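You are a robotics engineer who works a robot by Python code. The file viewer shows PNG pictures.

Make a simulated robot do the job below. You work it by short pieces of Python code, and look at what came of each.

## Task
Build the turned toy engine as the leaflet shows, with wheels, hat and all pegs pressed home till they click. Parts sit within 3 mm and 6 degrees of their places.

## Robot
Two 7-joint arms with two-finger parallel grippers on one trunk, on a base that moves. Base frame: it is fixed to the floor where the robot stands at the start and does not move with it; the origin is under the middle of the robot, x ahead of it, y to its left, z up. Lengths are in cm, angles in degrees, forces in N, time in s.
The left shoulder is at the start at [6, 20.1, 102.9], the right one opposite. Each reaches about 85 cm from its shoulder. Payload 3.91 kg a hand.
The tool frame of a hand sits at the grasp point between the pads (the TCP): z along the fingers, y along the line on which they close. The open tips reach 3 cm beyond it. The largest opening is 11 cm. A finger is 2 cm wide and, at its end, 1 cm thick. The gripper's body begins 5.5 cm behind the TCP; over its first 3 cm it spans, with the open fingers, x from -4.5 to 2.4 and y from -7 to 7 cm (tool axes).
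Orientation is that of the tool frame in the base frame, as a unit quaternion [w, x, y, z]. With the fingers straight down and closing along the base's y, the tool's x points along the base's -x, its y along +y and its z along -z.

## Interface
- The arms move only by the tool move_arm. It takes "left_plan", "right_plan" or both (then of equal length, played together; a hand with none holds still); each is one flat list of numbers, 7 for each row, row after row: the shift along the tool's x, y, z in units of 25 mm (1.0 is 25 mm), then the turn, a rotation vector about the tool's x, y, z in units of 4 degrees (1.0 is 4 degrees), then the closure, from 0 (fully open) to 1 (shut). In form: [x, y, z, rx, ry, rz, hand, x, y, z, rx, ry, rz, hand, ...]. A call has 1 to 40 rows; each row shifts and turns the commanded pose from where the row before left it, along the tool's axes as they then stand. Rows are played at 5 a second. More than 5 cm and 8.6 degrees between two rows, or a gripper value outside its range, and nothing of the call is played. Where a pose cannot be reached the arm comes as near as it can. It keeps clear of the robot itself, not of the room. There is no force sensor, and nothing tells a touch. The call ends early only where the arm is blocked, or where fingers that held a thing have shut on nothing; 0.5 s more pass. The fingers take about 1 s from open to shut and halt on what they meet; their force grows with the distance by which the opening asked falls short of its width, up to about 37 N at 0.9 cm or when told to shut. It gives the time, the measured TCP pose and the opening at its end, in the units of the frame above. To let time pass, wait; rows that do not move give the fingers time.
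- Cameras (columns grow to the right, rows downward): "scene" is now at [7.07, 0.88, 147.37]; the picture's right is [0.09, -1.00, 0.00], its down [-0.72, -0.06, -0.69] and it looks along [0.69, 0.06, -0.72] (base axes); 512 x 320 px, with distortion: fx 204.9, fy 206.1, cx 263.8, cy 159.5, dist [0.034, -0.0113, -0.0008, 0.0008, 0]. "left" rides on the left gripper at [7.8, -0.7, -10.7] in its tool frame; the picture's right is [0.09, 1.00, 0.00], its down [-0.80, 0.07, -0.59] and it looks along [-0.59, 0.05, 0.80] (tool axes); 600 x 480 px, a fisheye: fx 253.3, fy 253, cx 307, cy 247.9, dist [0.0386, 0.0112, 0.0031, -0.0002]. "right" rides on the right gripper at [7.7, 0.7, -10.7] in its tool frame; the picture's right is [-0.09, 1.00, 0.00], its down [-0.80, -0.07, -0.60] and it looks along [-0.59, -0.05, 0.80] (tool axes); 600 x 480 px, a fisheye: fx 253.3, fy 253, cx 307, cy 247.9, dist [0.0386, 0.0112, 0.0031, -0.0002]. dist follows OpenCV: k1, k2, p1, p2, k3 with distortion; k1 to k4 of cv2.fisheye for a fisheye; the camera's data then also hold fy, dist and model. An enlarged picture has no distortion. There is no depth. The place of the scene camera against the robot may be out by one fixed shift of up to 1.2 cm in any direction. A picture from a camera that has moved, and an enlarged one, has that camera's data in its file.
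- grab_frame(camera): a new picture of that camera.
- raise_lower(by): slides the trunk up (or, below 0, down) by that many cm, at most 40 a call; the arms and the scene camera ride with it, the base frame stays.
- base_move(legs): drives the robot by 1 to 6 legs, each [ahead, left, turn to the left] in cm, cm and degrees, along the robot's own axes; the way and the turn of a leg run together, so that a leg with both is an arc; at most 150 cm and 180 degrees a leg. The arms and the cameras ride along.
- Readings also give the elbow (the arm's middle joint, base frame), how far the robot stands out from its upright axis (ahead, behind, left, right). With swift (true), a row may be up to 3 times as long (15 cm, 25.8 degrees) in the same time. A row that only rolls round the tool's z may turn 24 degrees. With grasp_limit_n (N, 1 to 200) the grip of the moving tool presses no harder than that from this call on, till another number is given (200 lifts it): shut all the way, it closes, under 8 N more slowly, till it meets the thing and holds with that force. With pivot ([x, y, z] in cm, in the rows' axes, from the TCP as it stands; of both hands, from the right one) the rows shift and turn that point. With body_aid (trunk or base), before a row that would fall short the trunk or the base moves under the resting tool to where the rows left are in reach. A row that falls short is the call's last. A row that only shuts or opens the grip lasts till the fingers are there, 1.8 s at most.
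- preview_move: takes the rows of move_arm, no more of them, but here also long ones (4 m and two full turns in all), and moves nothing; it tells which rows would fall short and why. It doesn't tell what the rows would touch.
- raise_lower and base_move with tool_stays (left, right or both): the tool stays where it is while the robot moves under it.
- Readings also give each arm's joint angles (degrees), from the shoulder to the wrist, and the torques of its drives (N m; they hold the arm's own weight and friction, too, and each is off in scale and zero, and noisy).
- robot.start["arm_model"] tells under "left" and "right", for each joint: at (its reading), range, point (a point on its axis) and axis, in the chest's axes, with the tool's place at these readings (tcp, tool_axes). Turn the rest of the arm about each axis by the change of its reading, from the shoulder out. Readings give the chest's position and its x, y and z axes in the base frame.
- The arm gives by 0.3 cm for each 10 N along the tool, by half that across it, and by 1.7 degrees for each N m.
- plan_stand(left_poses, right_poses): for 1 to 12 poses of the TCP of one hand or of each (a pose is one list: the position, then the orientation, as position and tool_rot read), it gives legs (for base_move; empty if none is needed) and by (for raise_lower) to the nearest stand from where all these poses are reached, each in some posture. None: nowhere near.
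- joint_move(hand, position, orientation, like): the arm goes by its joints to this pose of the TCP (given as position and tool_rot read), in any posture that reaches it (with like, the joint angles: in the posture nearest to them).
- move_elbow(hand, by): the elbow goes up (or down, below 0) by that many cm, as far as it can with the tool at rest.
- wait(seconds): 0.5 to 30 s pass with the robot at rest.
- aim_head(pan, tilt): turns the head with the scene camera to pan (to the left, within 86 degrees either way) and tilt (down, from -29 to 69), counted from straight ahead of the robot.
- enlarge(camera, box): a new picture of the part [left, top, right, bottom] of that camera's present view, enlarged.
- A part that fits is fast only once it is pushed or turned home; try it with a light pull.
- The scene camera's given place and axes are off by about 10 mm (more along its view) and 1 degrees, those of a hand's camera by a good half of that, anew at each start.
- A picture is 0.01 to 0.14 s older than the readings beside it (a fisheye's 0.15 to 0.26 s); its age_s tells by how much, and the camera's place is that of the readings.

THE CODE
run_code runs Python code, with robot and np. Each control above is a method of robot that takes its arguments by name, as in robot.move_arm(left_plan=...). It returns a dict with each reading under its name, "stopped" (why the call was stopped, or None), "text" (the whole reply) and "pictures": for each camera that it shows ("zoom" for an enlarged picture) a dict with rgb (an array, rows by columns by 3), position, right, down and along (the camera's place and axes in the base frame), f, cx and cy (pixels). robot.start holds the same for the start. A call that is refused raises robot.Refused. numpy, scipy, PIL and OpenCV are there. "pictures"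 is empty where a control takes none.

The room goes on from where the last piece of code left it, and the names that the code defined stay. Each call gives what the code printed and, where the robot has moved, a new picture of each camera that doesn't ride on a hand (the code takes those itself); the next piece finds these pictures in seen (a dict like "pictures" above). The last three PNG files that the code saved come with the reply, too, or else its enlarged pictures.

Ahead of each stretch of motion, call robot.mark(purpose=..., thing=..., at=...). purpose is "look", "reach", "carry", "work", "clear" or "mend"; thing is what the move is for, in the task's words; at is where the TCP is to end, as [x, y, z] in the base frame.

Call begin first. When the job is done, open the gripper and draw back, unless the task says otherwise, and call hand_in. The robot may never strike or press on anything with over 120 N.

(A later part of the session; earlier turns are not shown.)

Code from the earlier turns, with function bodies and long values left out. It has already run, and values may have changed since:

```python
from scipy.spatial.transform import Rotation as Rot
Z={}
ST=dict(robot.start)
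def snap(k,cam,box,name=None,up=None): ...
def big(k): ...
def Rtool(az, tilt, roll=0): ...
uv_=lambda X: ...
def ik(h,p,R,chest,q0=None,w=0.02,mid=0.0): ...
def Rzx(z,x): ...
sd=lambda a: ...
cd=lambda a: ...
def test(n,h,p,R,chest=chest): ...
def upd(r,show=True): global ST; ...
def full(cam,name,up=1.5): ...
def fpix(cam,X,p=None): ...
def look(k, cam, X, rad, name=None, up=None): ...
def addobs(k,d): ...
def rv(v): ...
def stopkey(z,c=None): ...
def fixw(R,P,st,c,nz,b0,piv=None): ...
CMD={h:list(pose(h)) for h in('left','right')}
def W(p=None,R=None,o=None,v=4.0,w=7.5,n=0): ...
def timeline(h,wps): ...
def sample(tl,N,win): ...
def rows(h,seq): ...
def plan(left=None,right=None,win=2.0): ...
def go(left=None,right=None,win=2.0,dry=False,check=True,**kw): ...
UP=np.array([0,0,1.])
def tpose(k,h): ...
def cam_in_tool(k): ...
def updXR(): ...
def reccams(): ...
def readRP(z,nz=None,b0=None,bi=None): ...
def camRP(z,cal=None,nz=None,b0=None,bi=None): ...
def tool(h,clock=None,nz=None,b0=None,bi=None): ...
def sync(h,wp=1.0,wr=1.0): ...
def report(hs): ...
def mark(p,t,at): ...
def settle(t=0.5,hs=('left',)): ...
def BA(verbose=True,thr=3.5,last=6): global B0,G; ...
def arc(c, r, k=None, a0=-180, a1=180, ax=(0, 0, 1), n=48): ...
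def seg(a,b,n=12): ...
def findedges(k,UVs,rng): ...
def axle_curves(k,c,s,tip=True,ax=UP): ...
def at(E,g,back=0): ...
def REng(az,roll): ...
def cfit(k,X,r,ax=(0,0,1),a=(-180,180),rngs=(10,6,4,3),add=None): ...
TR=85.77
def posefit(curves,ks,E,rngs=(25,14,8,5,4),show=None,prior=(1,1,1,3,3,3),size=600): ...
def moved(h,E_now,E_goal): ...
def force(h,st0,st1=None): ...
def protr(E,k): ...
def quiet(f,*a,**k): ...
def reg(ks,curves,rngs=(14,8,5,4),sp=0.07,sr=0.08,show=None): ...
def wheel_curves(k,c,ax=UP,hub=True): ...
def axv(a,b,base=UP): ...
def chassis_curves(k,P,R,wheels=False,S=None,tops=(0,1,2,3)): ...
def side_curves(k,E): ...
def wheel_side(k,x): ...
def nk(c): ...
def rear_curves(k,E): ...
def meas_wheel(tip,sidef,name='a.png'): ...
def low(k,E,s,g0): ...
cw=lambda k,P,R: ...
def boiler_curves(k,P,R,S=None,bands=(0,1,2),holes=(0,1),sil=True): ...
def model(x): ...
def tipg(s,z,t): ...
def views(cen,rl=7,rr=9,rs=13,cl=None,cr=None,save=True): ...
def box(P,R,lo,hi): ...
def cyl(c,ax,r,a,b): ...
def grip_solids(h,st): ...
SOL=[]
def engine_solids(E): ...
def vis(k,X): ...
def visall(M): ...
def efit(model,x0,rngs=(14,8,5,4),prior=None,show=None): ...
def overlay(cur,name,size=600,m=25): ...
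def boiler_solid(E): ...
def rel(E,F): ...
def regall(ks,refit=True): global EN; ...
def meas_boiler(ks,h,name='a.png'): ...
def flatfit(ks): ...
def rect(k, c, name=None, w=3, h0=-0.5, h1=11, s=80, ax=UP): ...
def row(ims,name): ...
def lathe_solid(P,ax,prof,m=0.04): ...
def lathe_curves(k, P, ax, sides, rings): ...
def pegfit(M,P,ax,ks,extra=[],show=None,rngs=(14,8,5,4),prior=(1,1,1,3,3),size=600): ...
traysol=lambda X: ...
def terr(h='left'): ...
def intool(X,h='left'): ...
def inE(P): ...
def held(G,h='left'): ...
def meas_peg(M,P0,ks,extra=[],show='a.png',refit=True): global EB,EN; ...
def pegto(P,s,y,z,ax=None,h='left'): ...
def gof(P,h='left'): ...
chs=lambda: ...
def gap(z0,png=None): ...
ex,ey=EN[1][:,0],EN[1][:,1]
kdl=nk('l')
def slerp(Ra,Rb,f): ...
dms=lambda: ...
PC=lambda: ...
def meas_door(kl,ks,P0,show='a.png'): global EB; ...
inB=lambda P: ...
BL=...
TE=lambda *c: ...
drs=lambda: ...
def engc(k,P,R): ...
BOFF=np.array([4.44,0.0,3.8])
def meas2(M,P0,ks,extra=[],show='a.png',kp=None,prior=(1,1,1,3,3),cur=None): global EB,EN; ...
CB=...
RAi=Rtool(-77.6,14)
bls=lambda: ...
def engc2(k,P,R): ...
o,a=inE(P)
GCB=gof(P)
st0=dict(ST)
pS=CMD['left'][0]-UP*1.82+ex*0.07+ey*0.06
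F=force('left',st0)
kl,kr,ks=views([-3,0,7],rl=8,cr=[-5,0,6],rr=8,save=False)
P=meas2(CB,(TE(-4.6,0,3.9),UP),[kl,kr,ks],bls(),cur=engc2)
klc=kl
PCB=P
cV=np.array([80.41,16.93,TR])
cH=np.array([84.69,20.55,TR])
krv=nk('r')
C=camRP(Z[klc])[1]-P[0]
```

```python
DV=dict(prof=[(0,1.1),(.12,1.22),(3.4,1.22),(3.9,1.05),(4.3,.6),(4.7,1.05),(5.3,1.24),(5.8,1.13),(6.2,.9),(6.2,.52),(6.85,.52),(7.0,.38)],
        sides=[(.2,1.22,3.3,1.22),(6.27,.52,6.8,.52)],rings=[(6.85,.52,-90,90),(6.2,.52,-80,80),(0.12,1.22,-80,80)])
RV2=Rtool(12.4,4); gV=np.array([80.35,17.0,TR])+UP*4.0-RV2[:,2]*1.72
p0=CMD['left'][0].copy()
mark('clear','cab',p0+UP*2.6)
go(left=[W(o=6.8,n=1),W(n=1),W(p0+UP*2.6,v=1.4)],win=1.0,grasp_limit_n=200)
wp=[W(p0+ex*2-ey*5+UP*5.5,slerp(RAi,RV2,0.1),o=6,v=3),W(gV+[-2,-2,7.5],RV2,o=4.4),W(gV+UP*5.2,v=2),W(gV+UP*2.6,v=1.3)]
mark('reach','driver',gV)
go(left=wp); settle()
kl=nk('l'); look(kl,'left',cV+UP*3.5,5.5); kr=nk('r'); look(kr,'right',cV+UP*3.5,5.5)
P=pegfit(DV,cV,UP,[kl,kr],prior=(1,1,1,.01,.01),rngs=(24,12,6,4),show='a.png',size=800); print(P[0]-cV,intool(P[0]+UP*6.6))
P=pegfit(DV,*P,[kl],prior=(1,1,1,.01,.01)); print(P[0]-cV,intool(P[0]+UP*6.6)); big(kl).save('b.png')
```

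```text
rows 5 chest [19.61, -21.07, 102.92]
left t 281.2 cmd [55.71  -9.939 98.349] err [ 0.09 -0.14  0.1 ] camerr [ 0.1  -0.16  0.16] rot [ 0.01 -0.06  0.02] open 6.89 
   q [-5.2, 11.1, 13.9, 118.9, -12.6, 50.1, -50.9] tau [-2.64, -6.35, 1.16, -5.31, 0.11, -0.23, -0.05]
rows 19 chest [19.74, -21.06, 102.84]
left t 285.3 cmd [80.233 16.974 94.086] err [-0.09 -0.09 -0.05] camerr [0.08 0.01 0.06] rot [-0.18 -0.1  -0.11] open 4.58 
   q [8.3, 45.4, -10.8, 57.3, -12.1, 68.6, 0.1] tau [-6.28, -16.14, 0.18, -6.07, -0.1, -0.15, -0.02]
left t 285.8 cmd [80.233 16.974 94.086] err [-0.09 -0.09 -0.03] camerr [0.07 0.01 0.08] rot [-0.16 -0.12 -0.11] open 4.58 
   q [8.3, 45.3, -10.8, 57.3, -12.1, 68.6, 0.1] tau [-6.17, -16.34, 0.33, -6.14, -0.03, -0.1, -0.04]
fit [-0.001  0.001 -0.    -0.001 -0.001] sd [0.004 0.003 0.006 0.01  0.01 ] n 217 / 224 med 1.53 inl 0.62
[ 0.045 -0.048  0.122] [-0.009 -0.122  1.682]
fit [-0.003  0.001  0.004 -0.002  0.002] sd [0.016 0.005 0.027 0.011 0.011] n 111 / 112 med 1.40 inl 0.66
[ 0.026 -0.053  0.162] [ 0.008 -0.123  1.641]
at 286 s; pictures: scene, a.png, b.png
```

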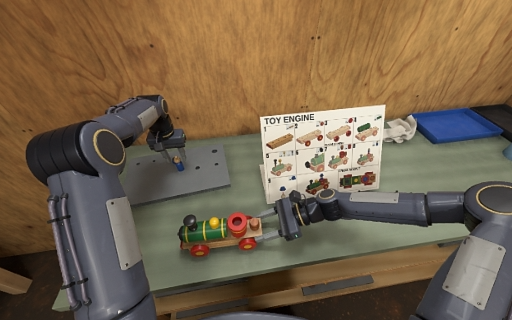

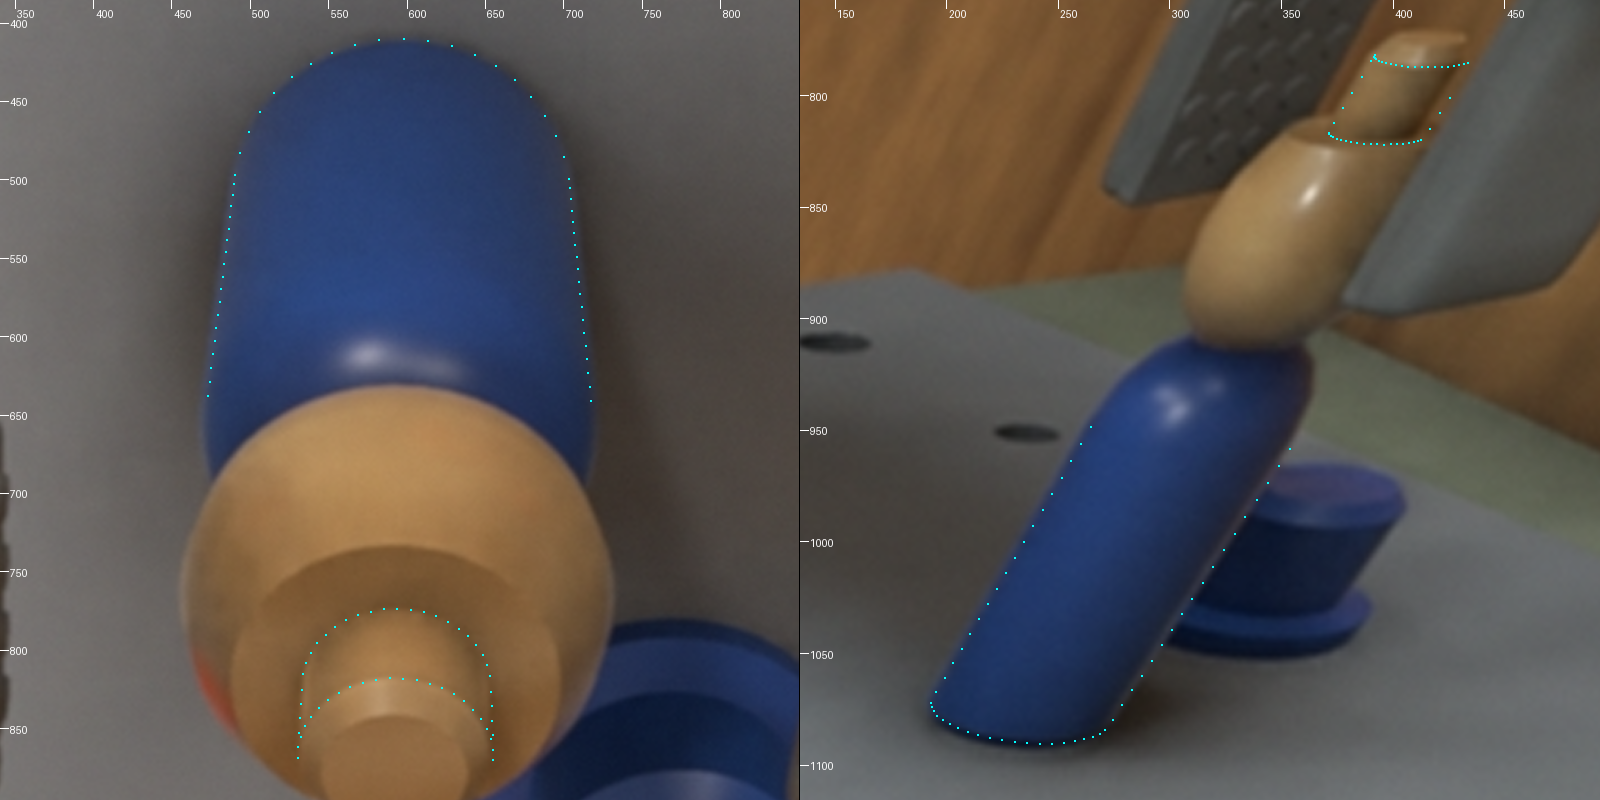

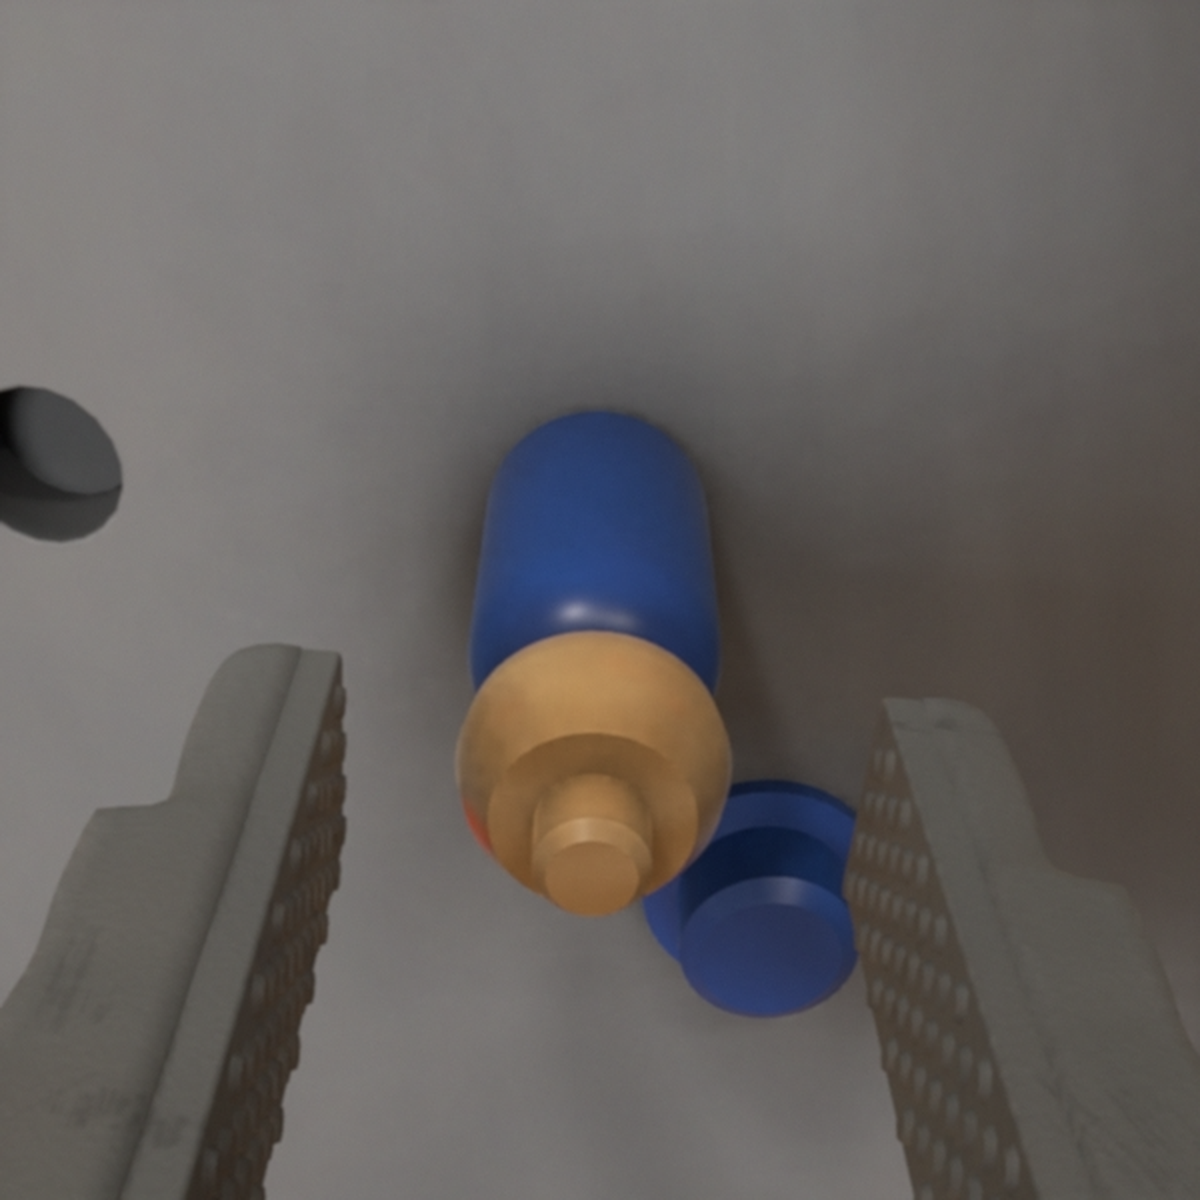

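```python
klv=kl
k1=nk('l'); look(k1,'left',cV+UP*5.6,1.9); k2=nk('s'); look(k2,'scene',cV+UP*5,3); k3=nk('r'); look(k3,'right',cV+UP*5.5,2)
row([big(k1).resize((600,600)),big(k2).crop((340,100,940,700)),big(k3).resize((600,600))],'a.png')
snap(nk('s'),'scene',[340,135,385,168],'b.png'); snap(nk('s'),'scene',[262,165,340,205],'c.png')
khl=nk('l'); look(khl,'left',cH+UP*1,3);
```

```text
at 286 s; pictures: a.png, b.png, c.png
```

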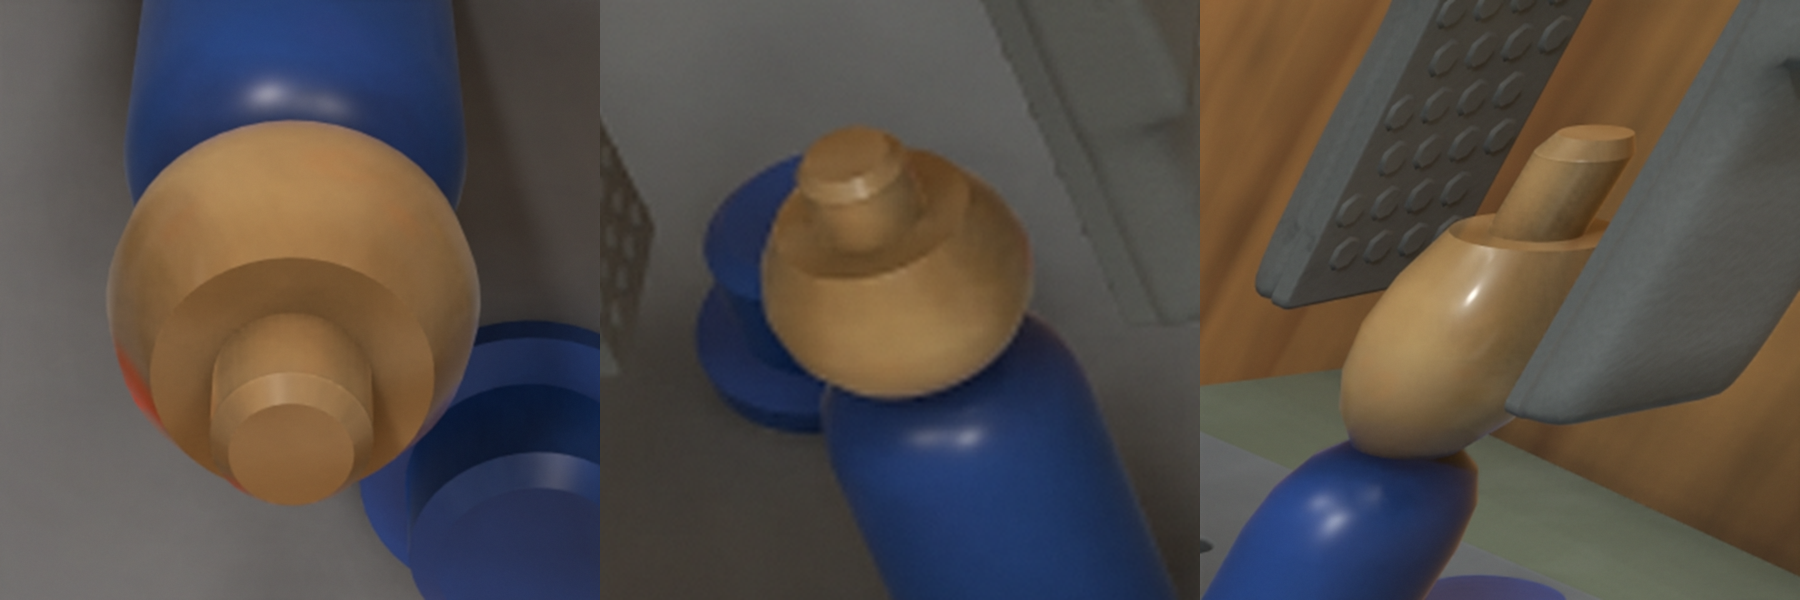

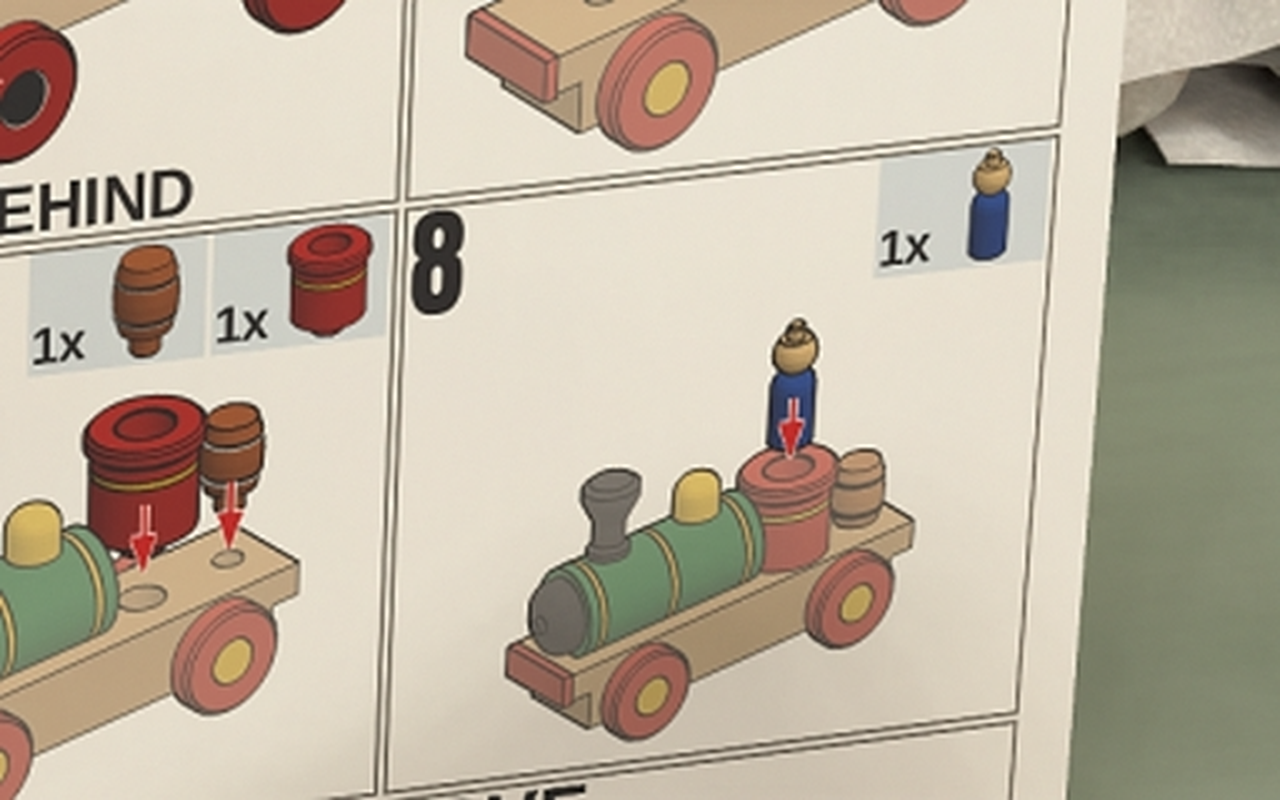

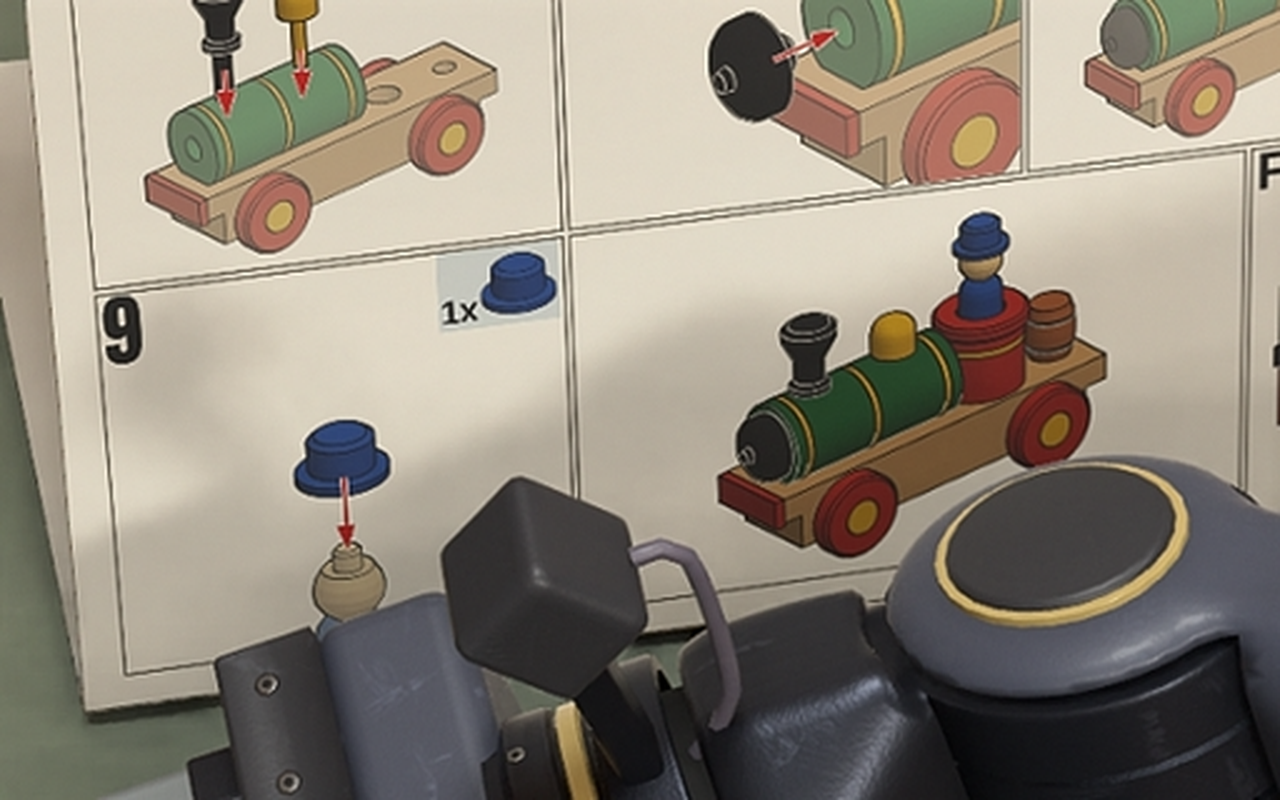

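```python
go(left=[W(CMD['left'][0]-UP*2.85-RV2[:,1]*0.11,o=3.6,v=1.0)],win=1.5); settle()
kl=nk('l'); look(kl,'left',cV+UP*3.5,5.5); P=pegfit(DV,*P,[kl],prior=(1,1,1,.01,.01),rngs=(24,12,6,4)); t=intool(P[0]+UP*4); print(t); assert abs(t[1])<0.2 and abs(t[0])<0.4
go(left=[W(o=0)],win=0.9)
kl=nk('l'); look(kl,'left',cV+UP*3.5,5.5); P=pegfit(DV,*P,[kl],prior=(1,1,1,.01,.01),rngs=(24,12,6,4)); GDV=gof(P); print(GDV)
EN=(np.array([54.85,-5.85,85.31]),Rot.from_euler('z',102.5,degrees=True).as_matrix()); EB=(TE(*BOFF),EN[1])
pI=TE(-4.6,0,8.8)-RV2@GDV[0]; p0=CMD['left'][0].copy()
wp=[W(p0+UP*2.8,v=1.0),W(p0+[-3,-3,6],v=3),W(pI+ex*3-ey*3+UP*5),W(pI+UP*3.6,v=2.5),W(pI+UP*2.1,v=0.9)]
s=go(left=wp,dry=True)
mark('carry','driver',pI-UP*1)
go(left=wp); settle()
kl,kr,ks=views([-4,0,9],rl=9,cr=[-5,0,8],rr=8)
```

```text
rows 5 chest [19.74, -21.06, 102.84]
left t 287.3 cmd [80.256 16.867 91.236] err [-0.09  0.03 -0.  ] camerr [ 0.01 -0.01 -0.05] rot [-0.24  0.18  0.01] open 3.57 
   q [9.1, 47.1, -10.8, 59.2, -12.1, 64.9, 0.3] tau [-6.41, -16.9, 0.38, -5.95, -0.06, -0.03, -0.06]
left t 287.8 cmd [80.256 16.867 91.236] err [-0.09  0.03  0.03] camerr [ 0.01 -0.03 -0.02] rot [-0.24  0.17 -0.  ] open 3.57 
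   q [9.1, 47.1, -10.8, 59.2, -12.0, 64.9, 0.3] tau [-6.3, -16.91, 0.51, -6.15, -0.08, -0.04, -0.01]
fit [-0.001  0.001  0.001 -0.005  0.   ] sd [0.012 0.004 0.016 0.014 0.01 ] n 108 / 112 med 1.00 inl 0.81
[-0.035 -0.002  1.41 ]
rows 1 chest [19.74, -21.06, 102.84]
left t 288.5 cmd [80.256 16.867 91.236] err [-0.09  0.05  0.04] camerr [ 0.01  0.   -0.01] rot [-0.26  0.23 -0.  ] open 2.33 
   q [9.1, 47.2, -10.8, 59.1, -12.0, 65.1, 0.3] tau [-6.34, -16.22, 0.59, -6.01, -0.02, -0.07, -0.1]
fit [ 0.001  0.001 -0.002 -0.003 -0.001] sd [0.009 0.004 0.012 0.011 0.01 ] n 96 / 112 med 0.72 inl 0.75
(array([0.216, 0.006, 5.438]), array([-0.075, -0.   , -0.997]))
rows 18 every row is in reach
rows 18 chest [19.68, -21.06, 102.83]
left t 292.4 cmd [ 55.687 -10.382 101.65 ] err [ 0.2  -0.05  0.07] camerr [ 0.17 -0.06  0.01] rot [-0.06  0.09 -0.07] open 2.33 
   q [-31.7, 12.4, -3.5, 113.2, -22.0, 62.8, 51.8] tau [-2.55, -5.53, 0.77, -5.79, -0.16, -0.13, 0.01]
left t 292.9 cmd [ 55.687 -10.382 101.65 ] err [ 0.2  -0.03  0.09] camerr [ 0.17 -0.04  0.04] rot [-0.06  0.07 -0.07] open 2.33 
   q [-31.7, 12.4, -3.5, 113.2, -22.0, 62.8, 51.8] tau [-2.92, -5.72, 1.04, -5.86, -0.11, -0.01, -0.04]
l271 r272 s273
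at 293 s; pictures: scene, a.png, b.png, c.png
```

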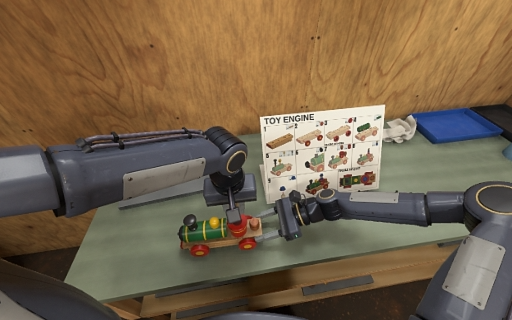

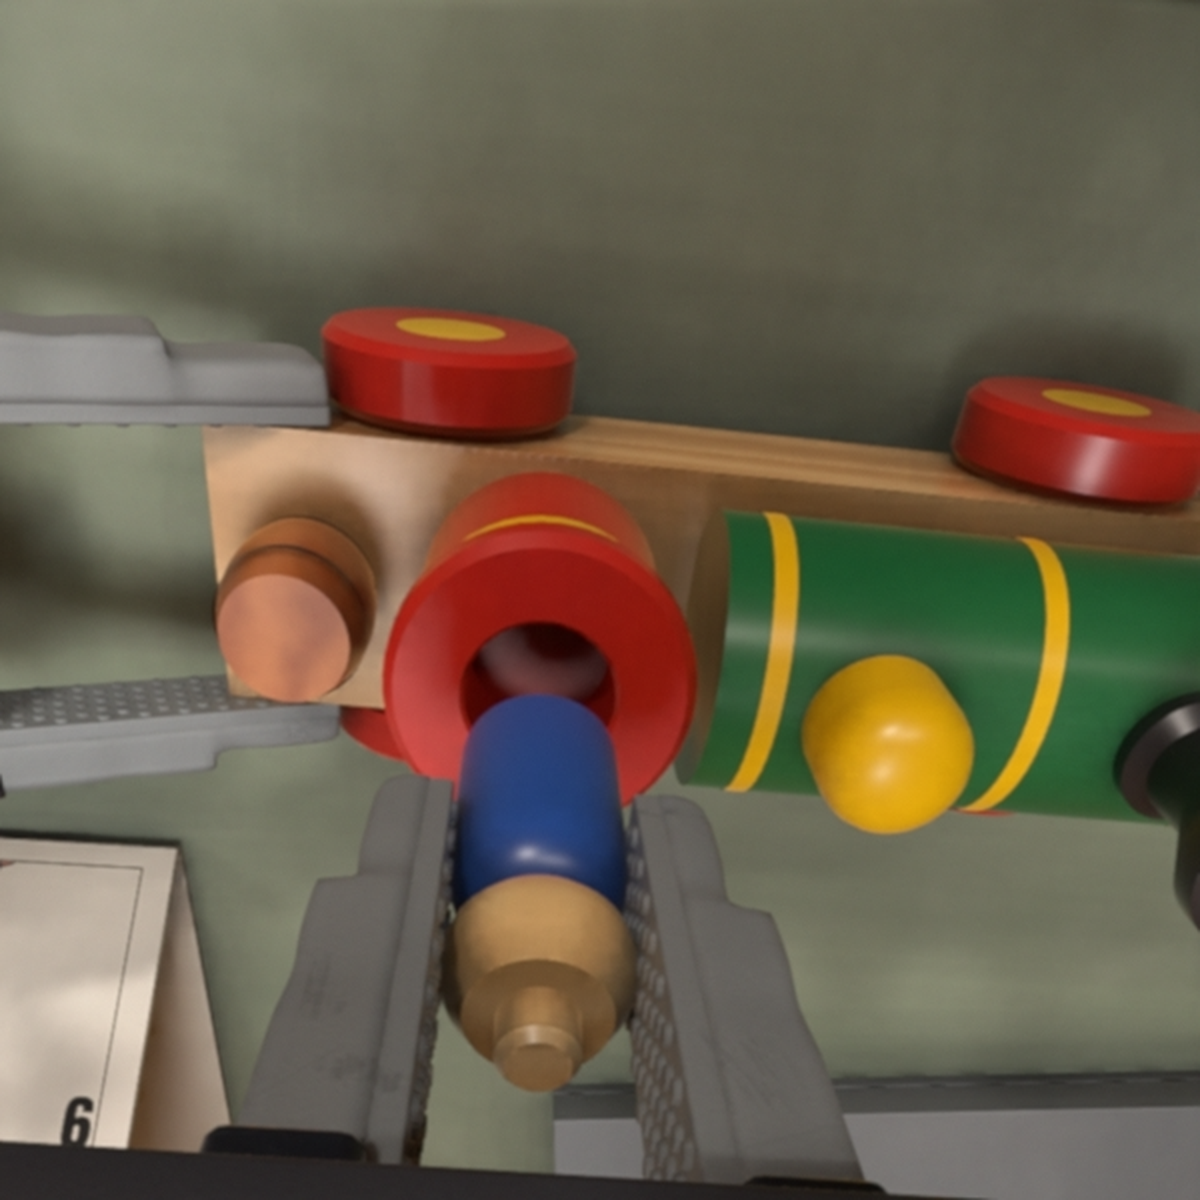

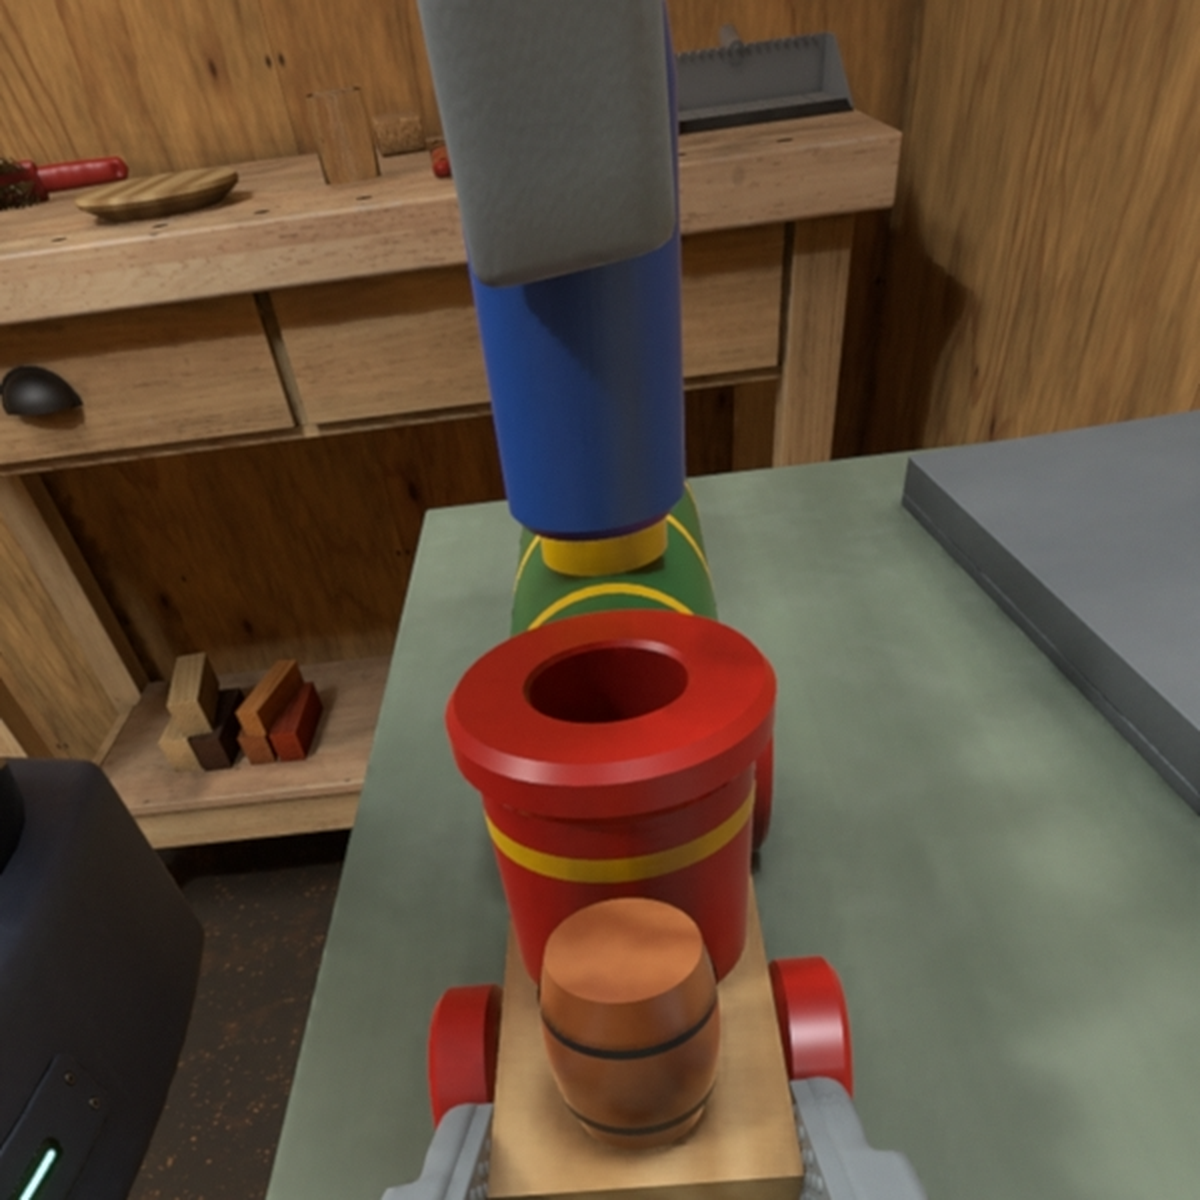

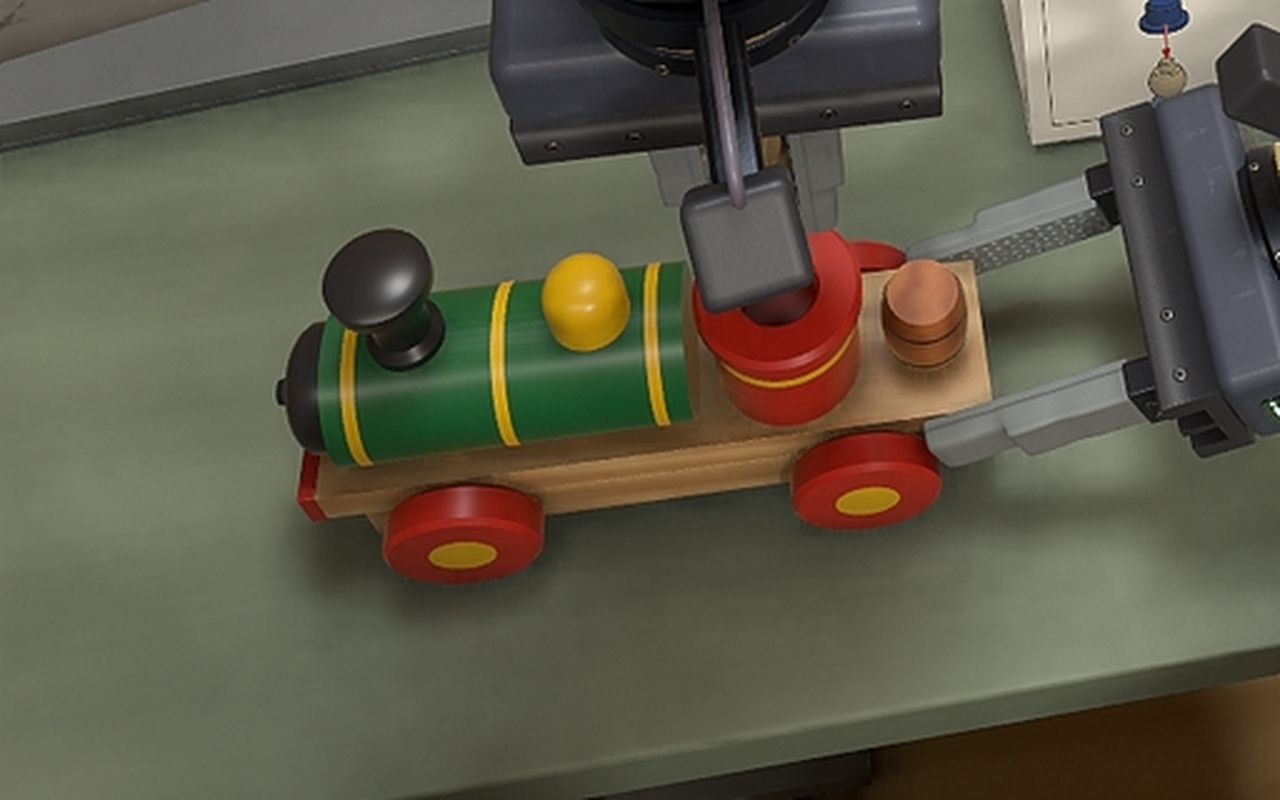

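```python
cbs=lambda:[lathe_solid(TE(-4.6,0,3.8),UP,CB['prof'],0.05)]
def engc3(k,P,R): return engc2(k,P,R)+lathe_curves(k,P+R@[-4.6,-0.02,3.81],R[:,2],CB['sides'],CB['rings'])
DV1=dict(DV,rings=DV['rings'][:2]+[(7.0,.38,-180,180),(6.2,.9,-90,90)])
P=meas2(DV1,held(GDV),[kl,kr],bls()+cbs(),cur=engc3)
row([rect(k,P[0],w=2,h0=-6,h1=3,s=110,ax=P[1]) for k in(kl,kr)],'b.png')
for k in(kl,kr): C=camRP(Z[k])[1]-P[0]; print(np.hypot(*C[:2]),C[2])
```

```text
fit [ 0.052 -0.069  0.073 -0.185] sd [0.003 0.003 0.003 0.026] n 899 / 1730 med 1.42 inl 0.76
engine moved [-0.079 -0.036  0.073] [ 0.     0.    -0.185]
reg ['l271'] fit [ 0.016 -0.006  0.128 -0.011  0.189 -0.051] sd [0.016 0.01  0.01  0.025 0.042 0.027] n 436 / 902 med 0.97 inl 0.88
reg ['r272'] fit [ 0.074 -0.062 -0.023  0.135  0.364 -0.025] sd [0.01  0.007 0.017 0.051 0.061 0.024] n 461 / 828 med 0.63 inl 0.91
fit [ 0.028  0.012  0.002 -0.129  0.234] sd [0.009 0.007 0.02  0.103 0.193] n 173 / 326 med 0.57 inl 0.90
part in engine [-4.605 -0.122 10.93 ] lean [-0.124 -0.459] vs expected [0.001 0.007 0.066] in tool (array([0.19 , 0.016, 5.475]), array([-0.073, -0.002, -0.997]))
8.06751009426316 15.296380106848744
14.836869635442818 4.058589059493372
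at 293 s; pictures: a.png, b.png
```

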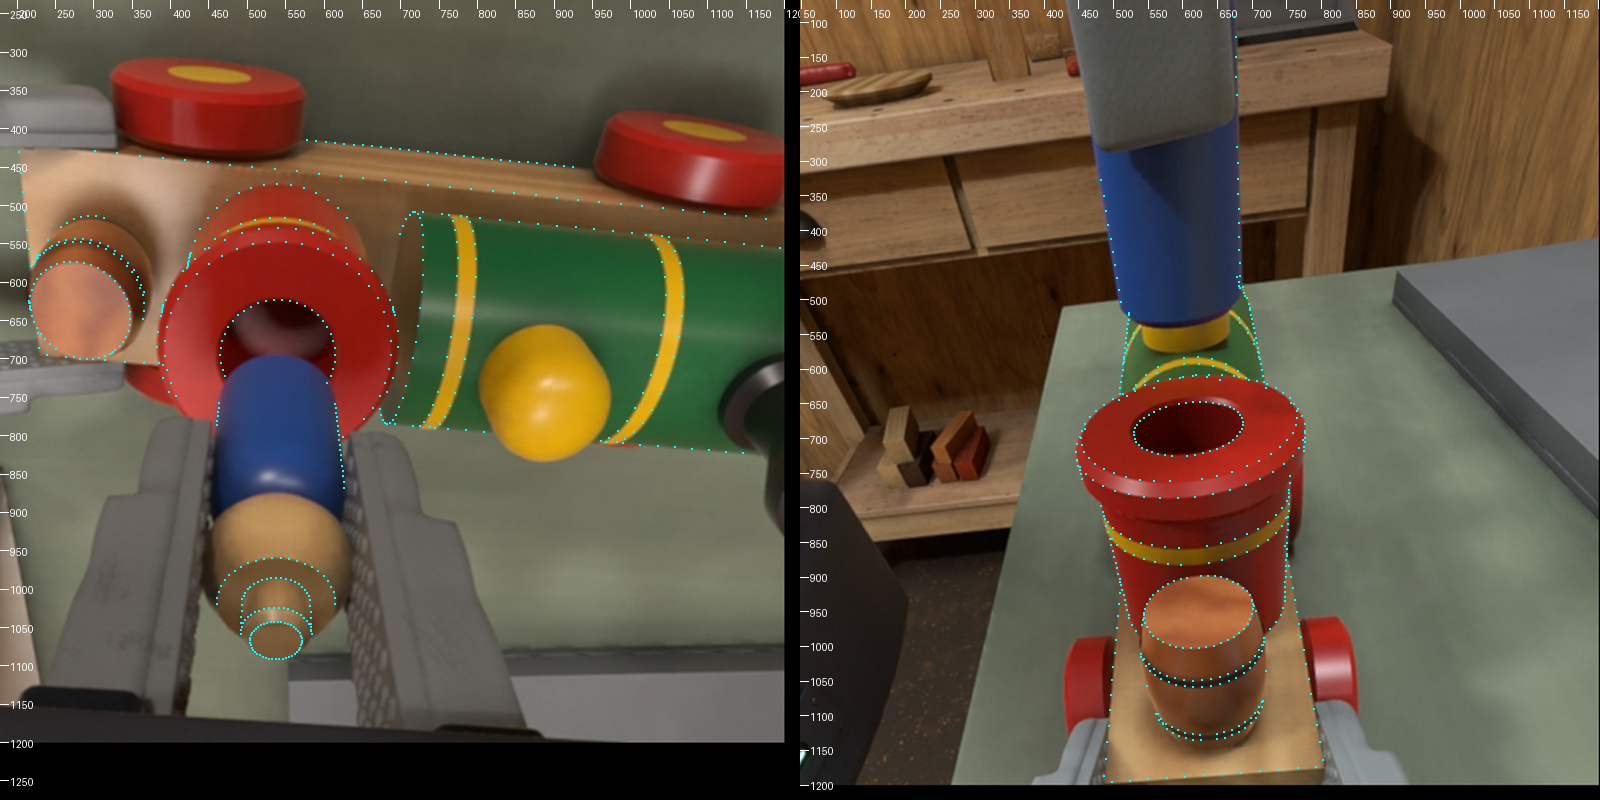

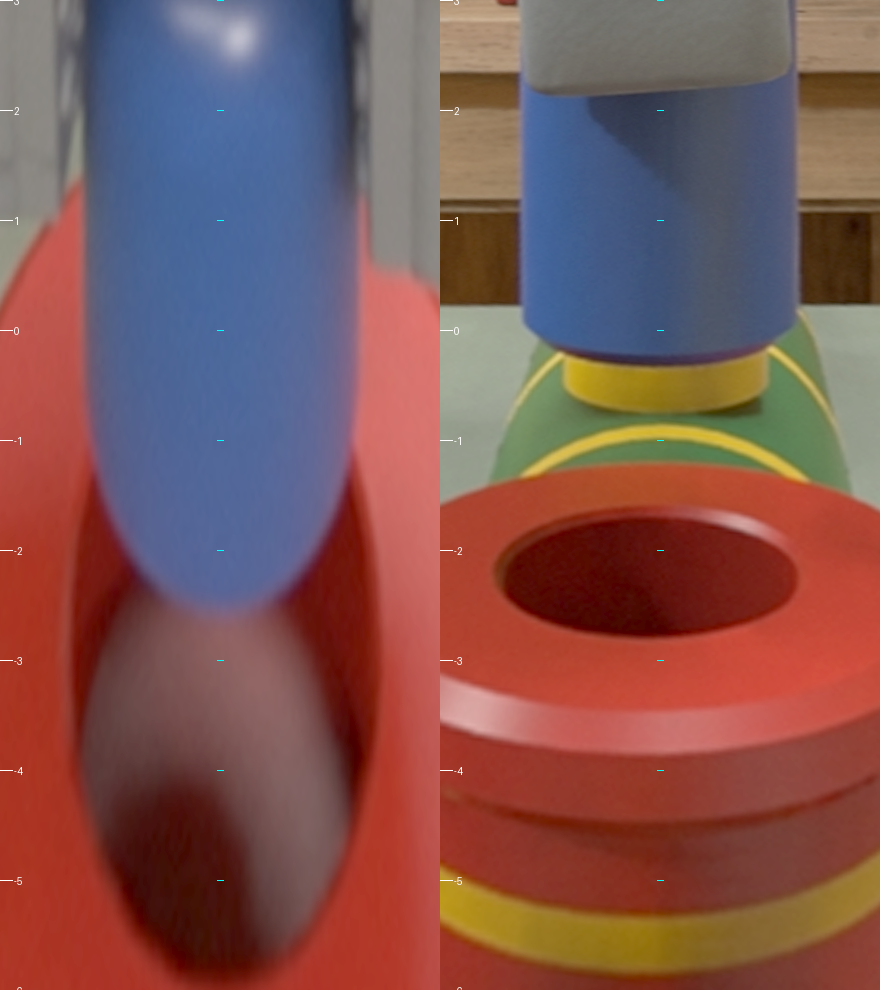

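```python
SOL[:]=[]
x=efit(lambda x:[(klc,arc(PCB[0]+UP*x[0],x[1],klc,140,220,n=120)),(kl,arc(TE(-4.6,-0.02,3.81+x[0]),x[1],kl,95,135,n=120)),(kl,arc(TE(-4.6,-0.02,3.81+x[0]),x[1],kl,-135,-95,n=120))],[2.8,1.3],prior=[1,.02],show='a.png')
GDV=gof(P); st0=dict(ST); pS=CMD['left'][0]-UP*(10.93-3.81-x[0])+ey*0.1
assert 2.6<x[0]<3.1
go(left=[W(pS+UP*2.7,v=0.7),W(pS+UP*1.8,v=0.35),W(pS+UP*0.5,v=0.5)],win=1.0); settle(); print(force('left',st0))
kl,kr,ks=views([-4,0,9],rl=9,cr=[-5,0,8],rr=8,save=False)
P=meas2(DV1,held(GDV),[kl,kr],bls()+cbs(),cur=engc3,show='b.png')
```

```text
fit [2.79  1.348] sd [0.016 0.009] n 52 / 52 med 0.51 inl 0.87
rows 9 chest [19.69, -21.06, 102.83]
left t 295.0 cmd [ 55.589 -10.403  97.82 ] err [ 0.01 -0.09  0.06] camerr [-0.13 -0.1   0.13] rot [-0.1  -0.17  0.02] open 2.33 
   q [-30.8, 15.4, -4.3, 117.5, -23.8, 55.3, 53.5] tau [-3.37, -5.99, 1.24, -4.38, 0.17, 0.11, -0.02]
left t 295.5 cmd [ 55.589 -10.403  97.82 ] err [ 0.   -0.1   0.05] camerr [-0.15 -0.11  0.11] rot [-0.07 -0.19 -0.01] open 2.33 
   q [-30.8, 15.4, -4.3, 117.5, -23.8, 55.3, 53.5] tau [-3.12, -5.46, 1.41, -4.25, 0.29, 0.24, 0.01]
[-2.5 -1.  -2.1]
l274 r275 s276
fit [-0.133  0.018 -0.043  0.513] sd [0.004 0.003 0.003 0.034] n 737 / 1730 med 1.66 inl 0.62
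engine moved [ 0.046  0.126 -0.043] [0.    0.    0.513]
reg ['l274'] fit [ 0.182 -0.011  0.161 -0.005  0.377  0.353] sd [0.013 0.008 0.01  0.02  0.041 0.025] n 419 / 902 med 0.57 inl 0.88
reg ['r275'] fit [ 0.118 -0.003 -0.08   0.193  0.494  0.367] sd [0.016 0.009 0.022 0.08  0.066 0.054] n 318 / 828 med 0.73 inl 0.95
fit [-0.029 -0.013  0.007  0.118 -0.184] sd [0.025 0.016 0.022 0.176 0.296] n 139 / 326 med 0.51 inl 0.88
part in engine [-4.627  0.267  7.252] lean [-0.022 -1.672] vs expected [0.012 0.108 0.132] in tool (array([0.367, 0.003, 5.436]), array([-0.095, -0.001, -0.995]))
at 296 s; pictures: scene, a.png, b.png
```

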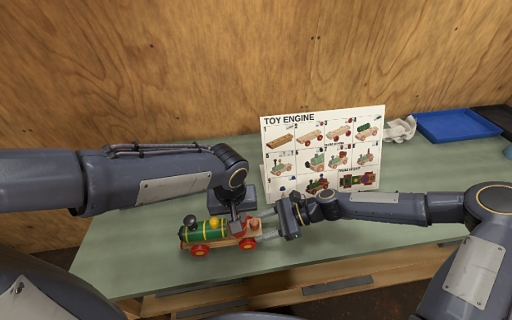

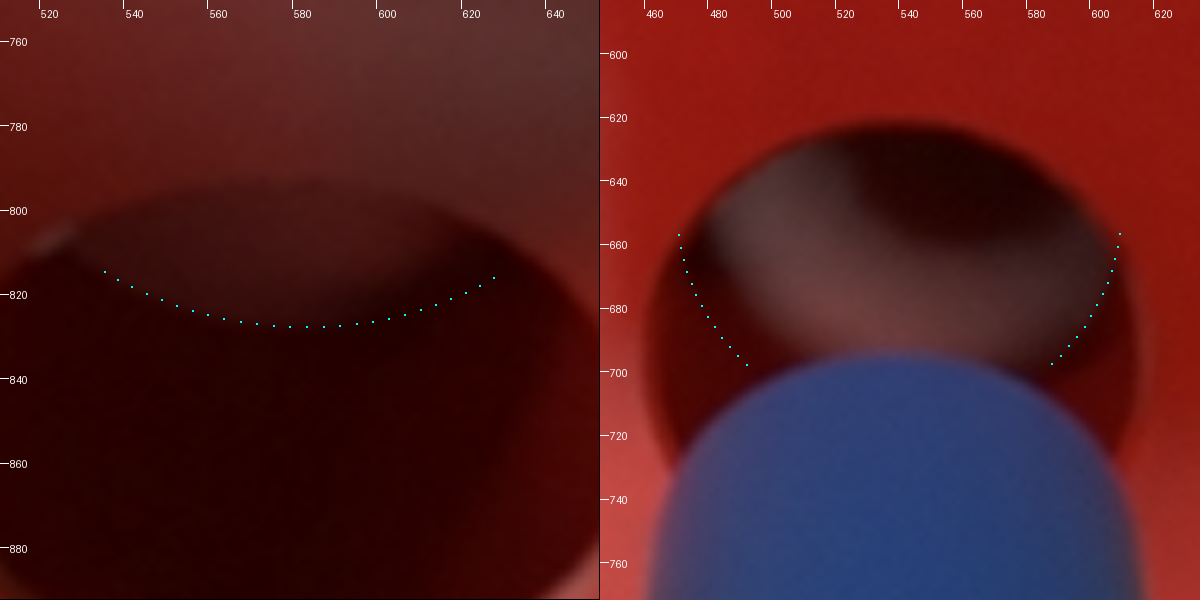

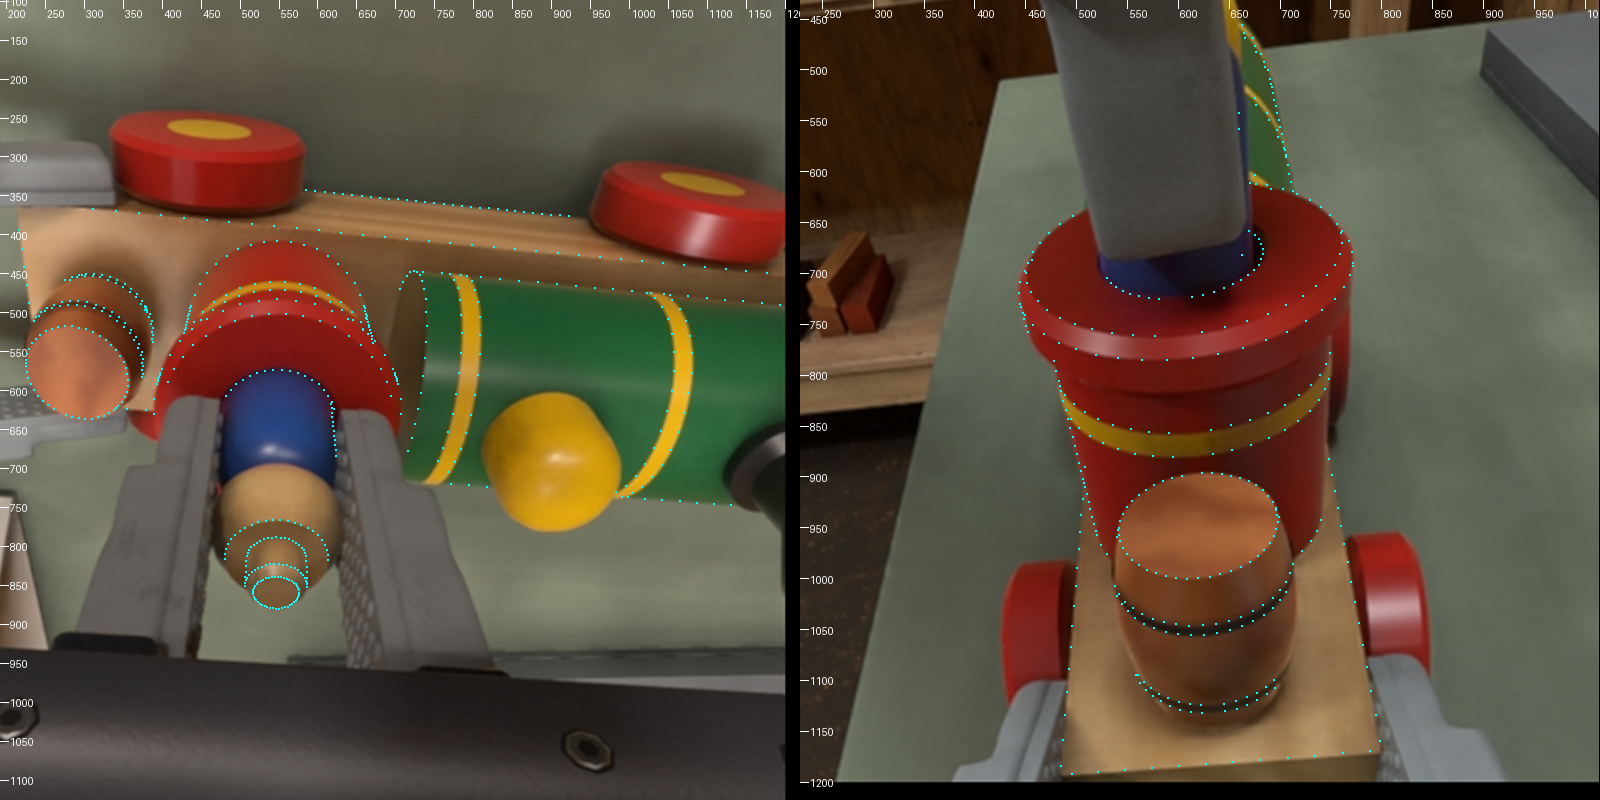

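```python
pS=pS-ey*0.08-UP*0.05
mark('work','driver',pS)
go(left=[W(pS,v=0.3),W(pS-UP*0.6,v=0.3),W(n=1)],win=1.0); print(force('left',st0))
EN=(np.array([54.85,-5.85,85.31]),Rot.from_euler('z',102.5,degrees=True).as_matrix()); EB=(TE(*BOFF),EN[1])
kl,kr,ks=views([-4,0,9],rl=9,cr=[-5,0,8],rr=8,save=False)
P=meas2(DV1,held(GDV),[kl,kr],bls()+cbs(),cur=engc3,show='b.png',prior=(1,1,1,.05,.05))
HT=dict(prof=[(0,1.58),(.3,1.58),(.3,1.15),(1.4,1.15),(1.65,.95)],sides=[(.35,1.15,1.35,1.15)],rings=[(0,1.58,-85,85),(.3,1.58,-180,180),(.3,1.15,-80,80),(1.4,1.15,-100,100),(1.65,.95,-180,180)])
kr=nk('r'); look(kr,'right',cH+UP*1,3); ks=nk('s'); look(ks,'scene',cH+UP*1,3)
PH=pegfit(HT,cH,UP,[khl,kr,ks],prior=(1,1,1,.01,.01),rngs=(30,14,6,4),show='a.png'); print(PH[0]-cH)
row([rect(kr,cH,w=2,h0=-1,h1=3,s=200)],'c.png')
```

```text
rows 6 chest [19.52, -20.97, 102.96]
left t 296.8 cmd [ 55.667 -10.386  96.67 ] err [ 0.2  -0.06  0.6 ] camerr [-0.05 -0.19  0.6 ] rot [ 0.05 -0.06  0.03] open 2.33 
   q [-30.5, 16.5, -4.5, 117.7, -24.1, 54.0, 53.7] tau [-1.66, -1.52, 0.35, -2.26, 0.25, -0.46, -0.1]
[  1.4  -2.6 -16.4]
l277 r278 s279
fit [-0.01  -0.097 -0.019 -0.078] sd [0.003 0.003 0.003 0.024] n 822 / 1730 med 1.45 inl 0.72
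engine moved [-0.093  0.031 -0.019] [ 0.     0.    -0.078]
reg ['l277'] fit [ 0.071  0.024  0.098 -0.008  0.241 -0.055] sd [0.014 0.009 0.009 0.023 0.045 0.023] n 435 / 902 med 0.62 inl 0.89
reg ['r278'] fit [ 0.008 -0.017 -0.025  0.004  0.195  0.012] sd [0.01  0.008 0.01  0.02  0.062 0.023] n 389 / 828 med 0.96 inl 0.89
fit [-0.006 -0.002  0.01  -0.01   0.011] sd [0.009 0.007 0.007 0.053 0.053] n 132 / 326 med 0.53 inl 0.91
part in engine [-4.658 -0.004  6.568] lean [-0.185 -0.098] vs expected [ 0.008 -0.042  0.063] in tool (array([0.159, 0.012, 5.476]), array([-0.069, -0.002, -0.998]))
fit [-0.011 -0.022  0.006 -0.004  0.002] sd [0.003 0.003 0.002 0.013 0.011] n 155 / 531 med 1.36 inl 0.67
[-0.007 -0.001 -0.056]
at 297 s; pictures: scene, b.png, a.png, c.png
```

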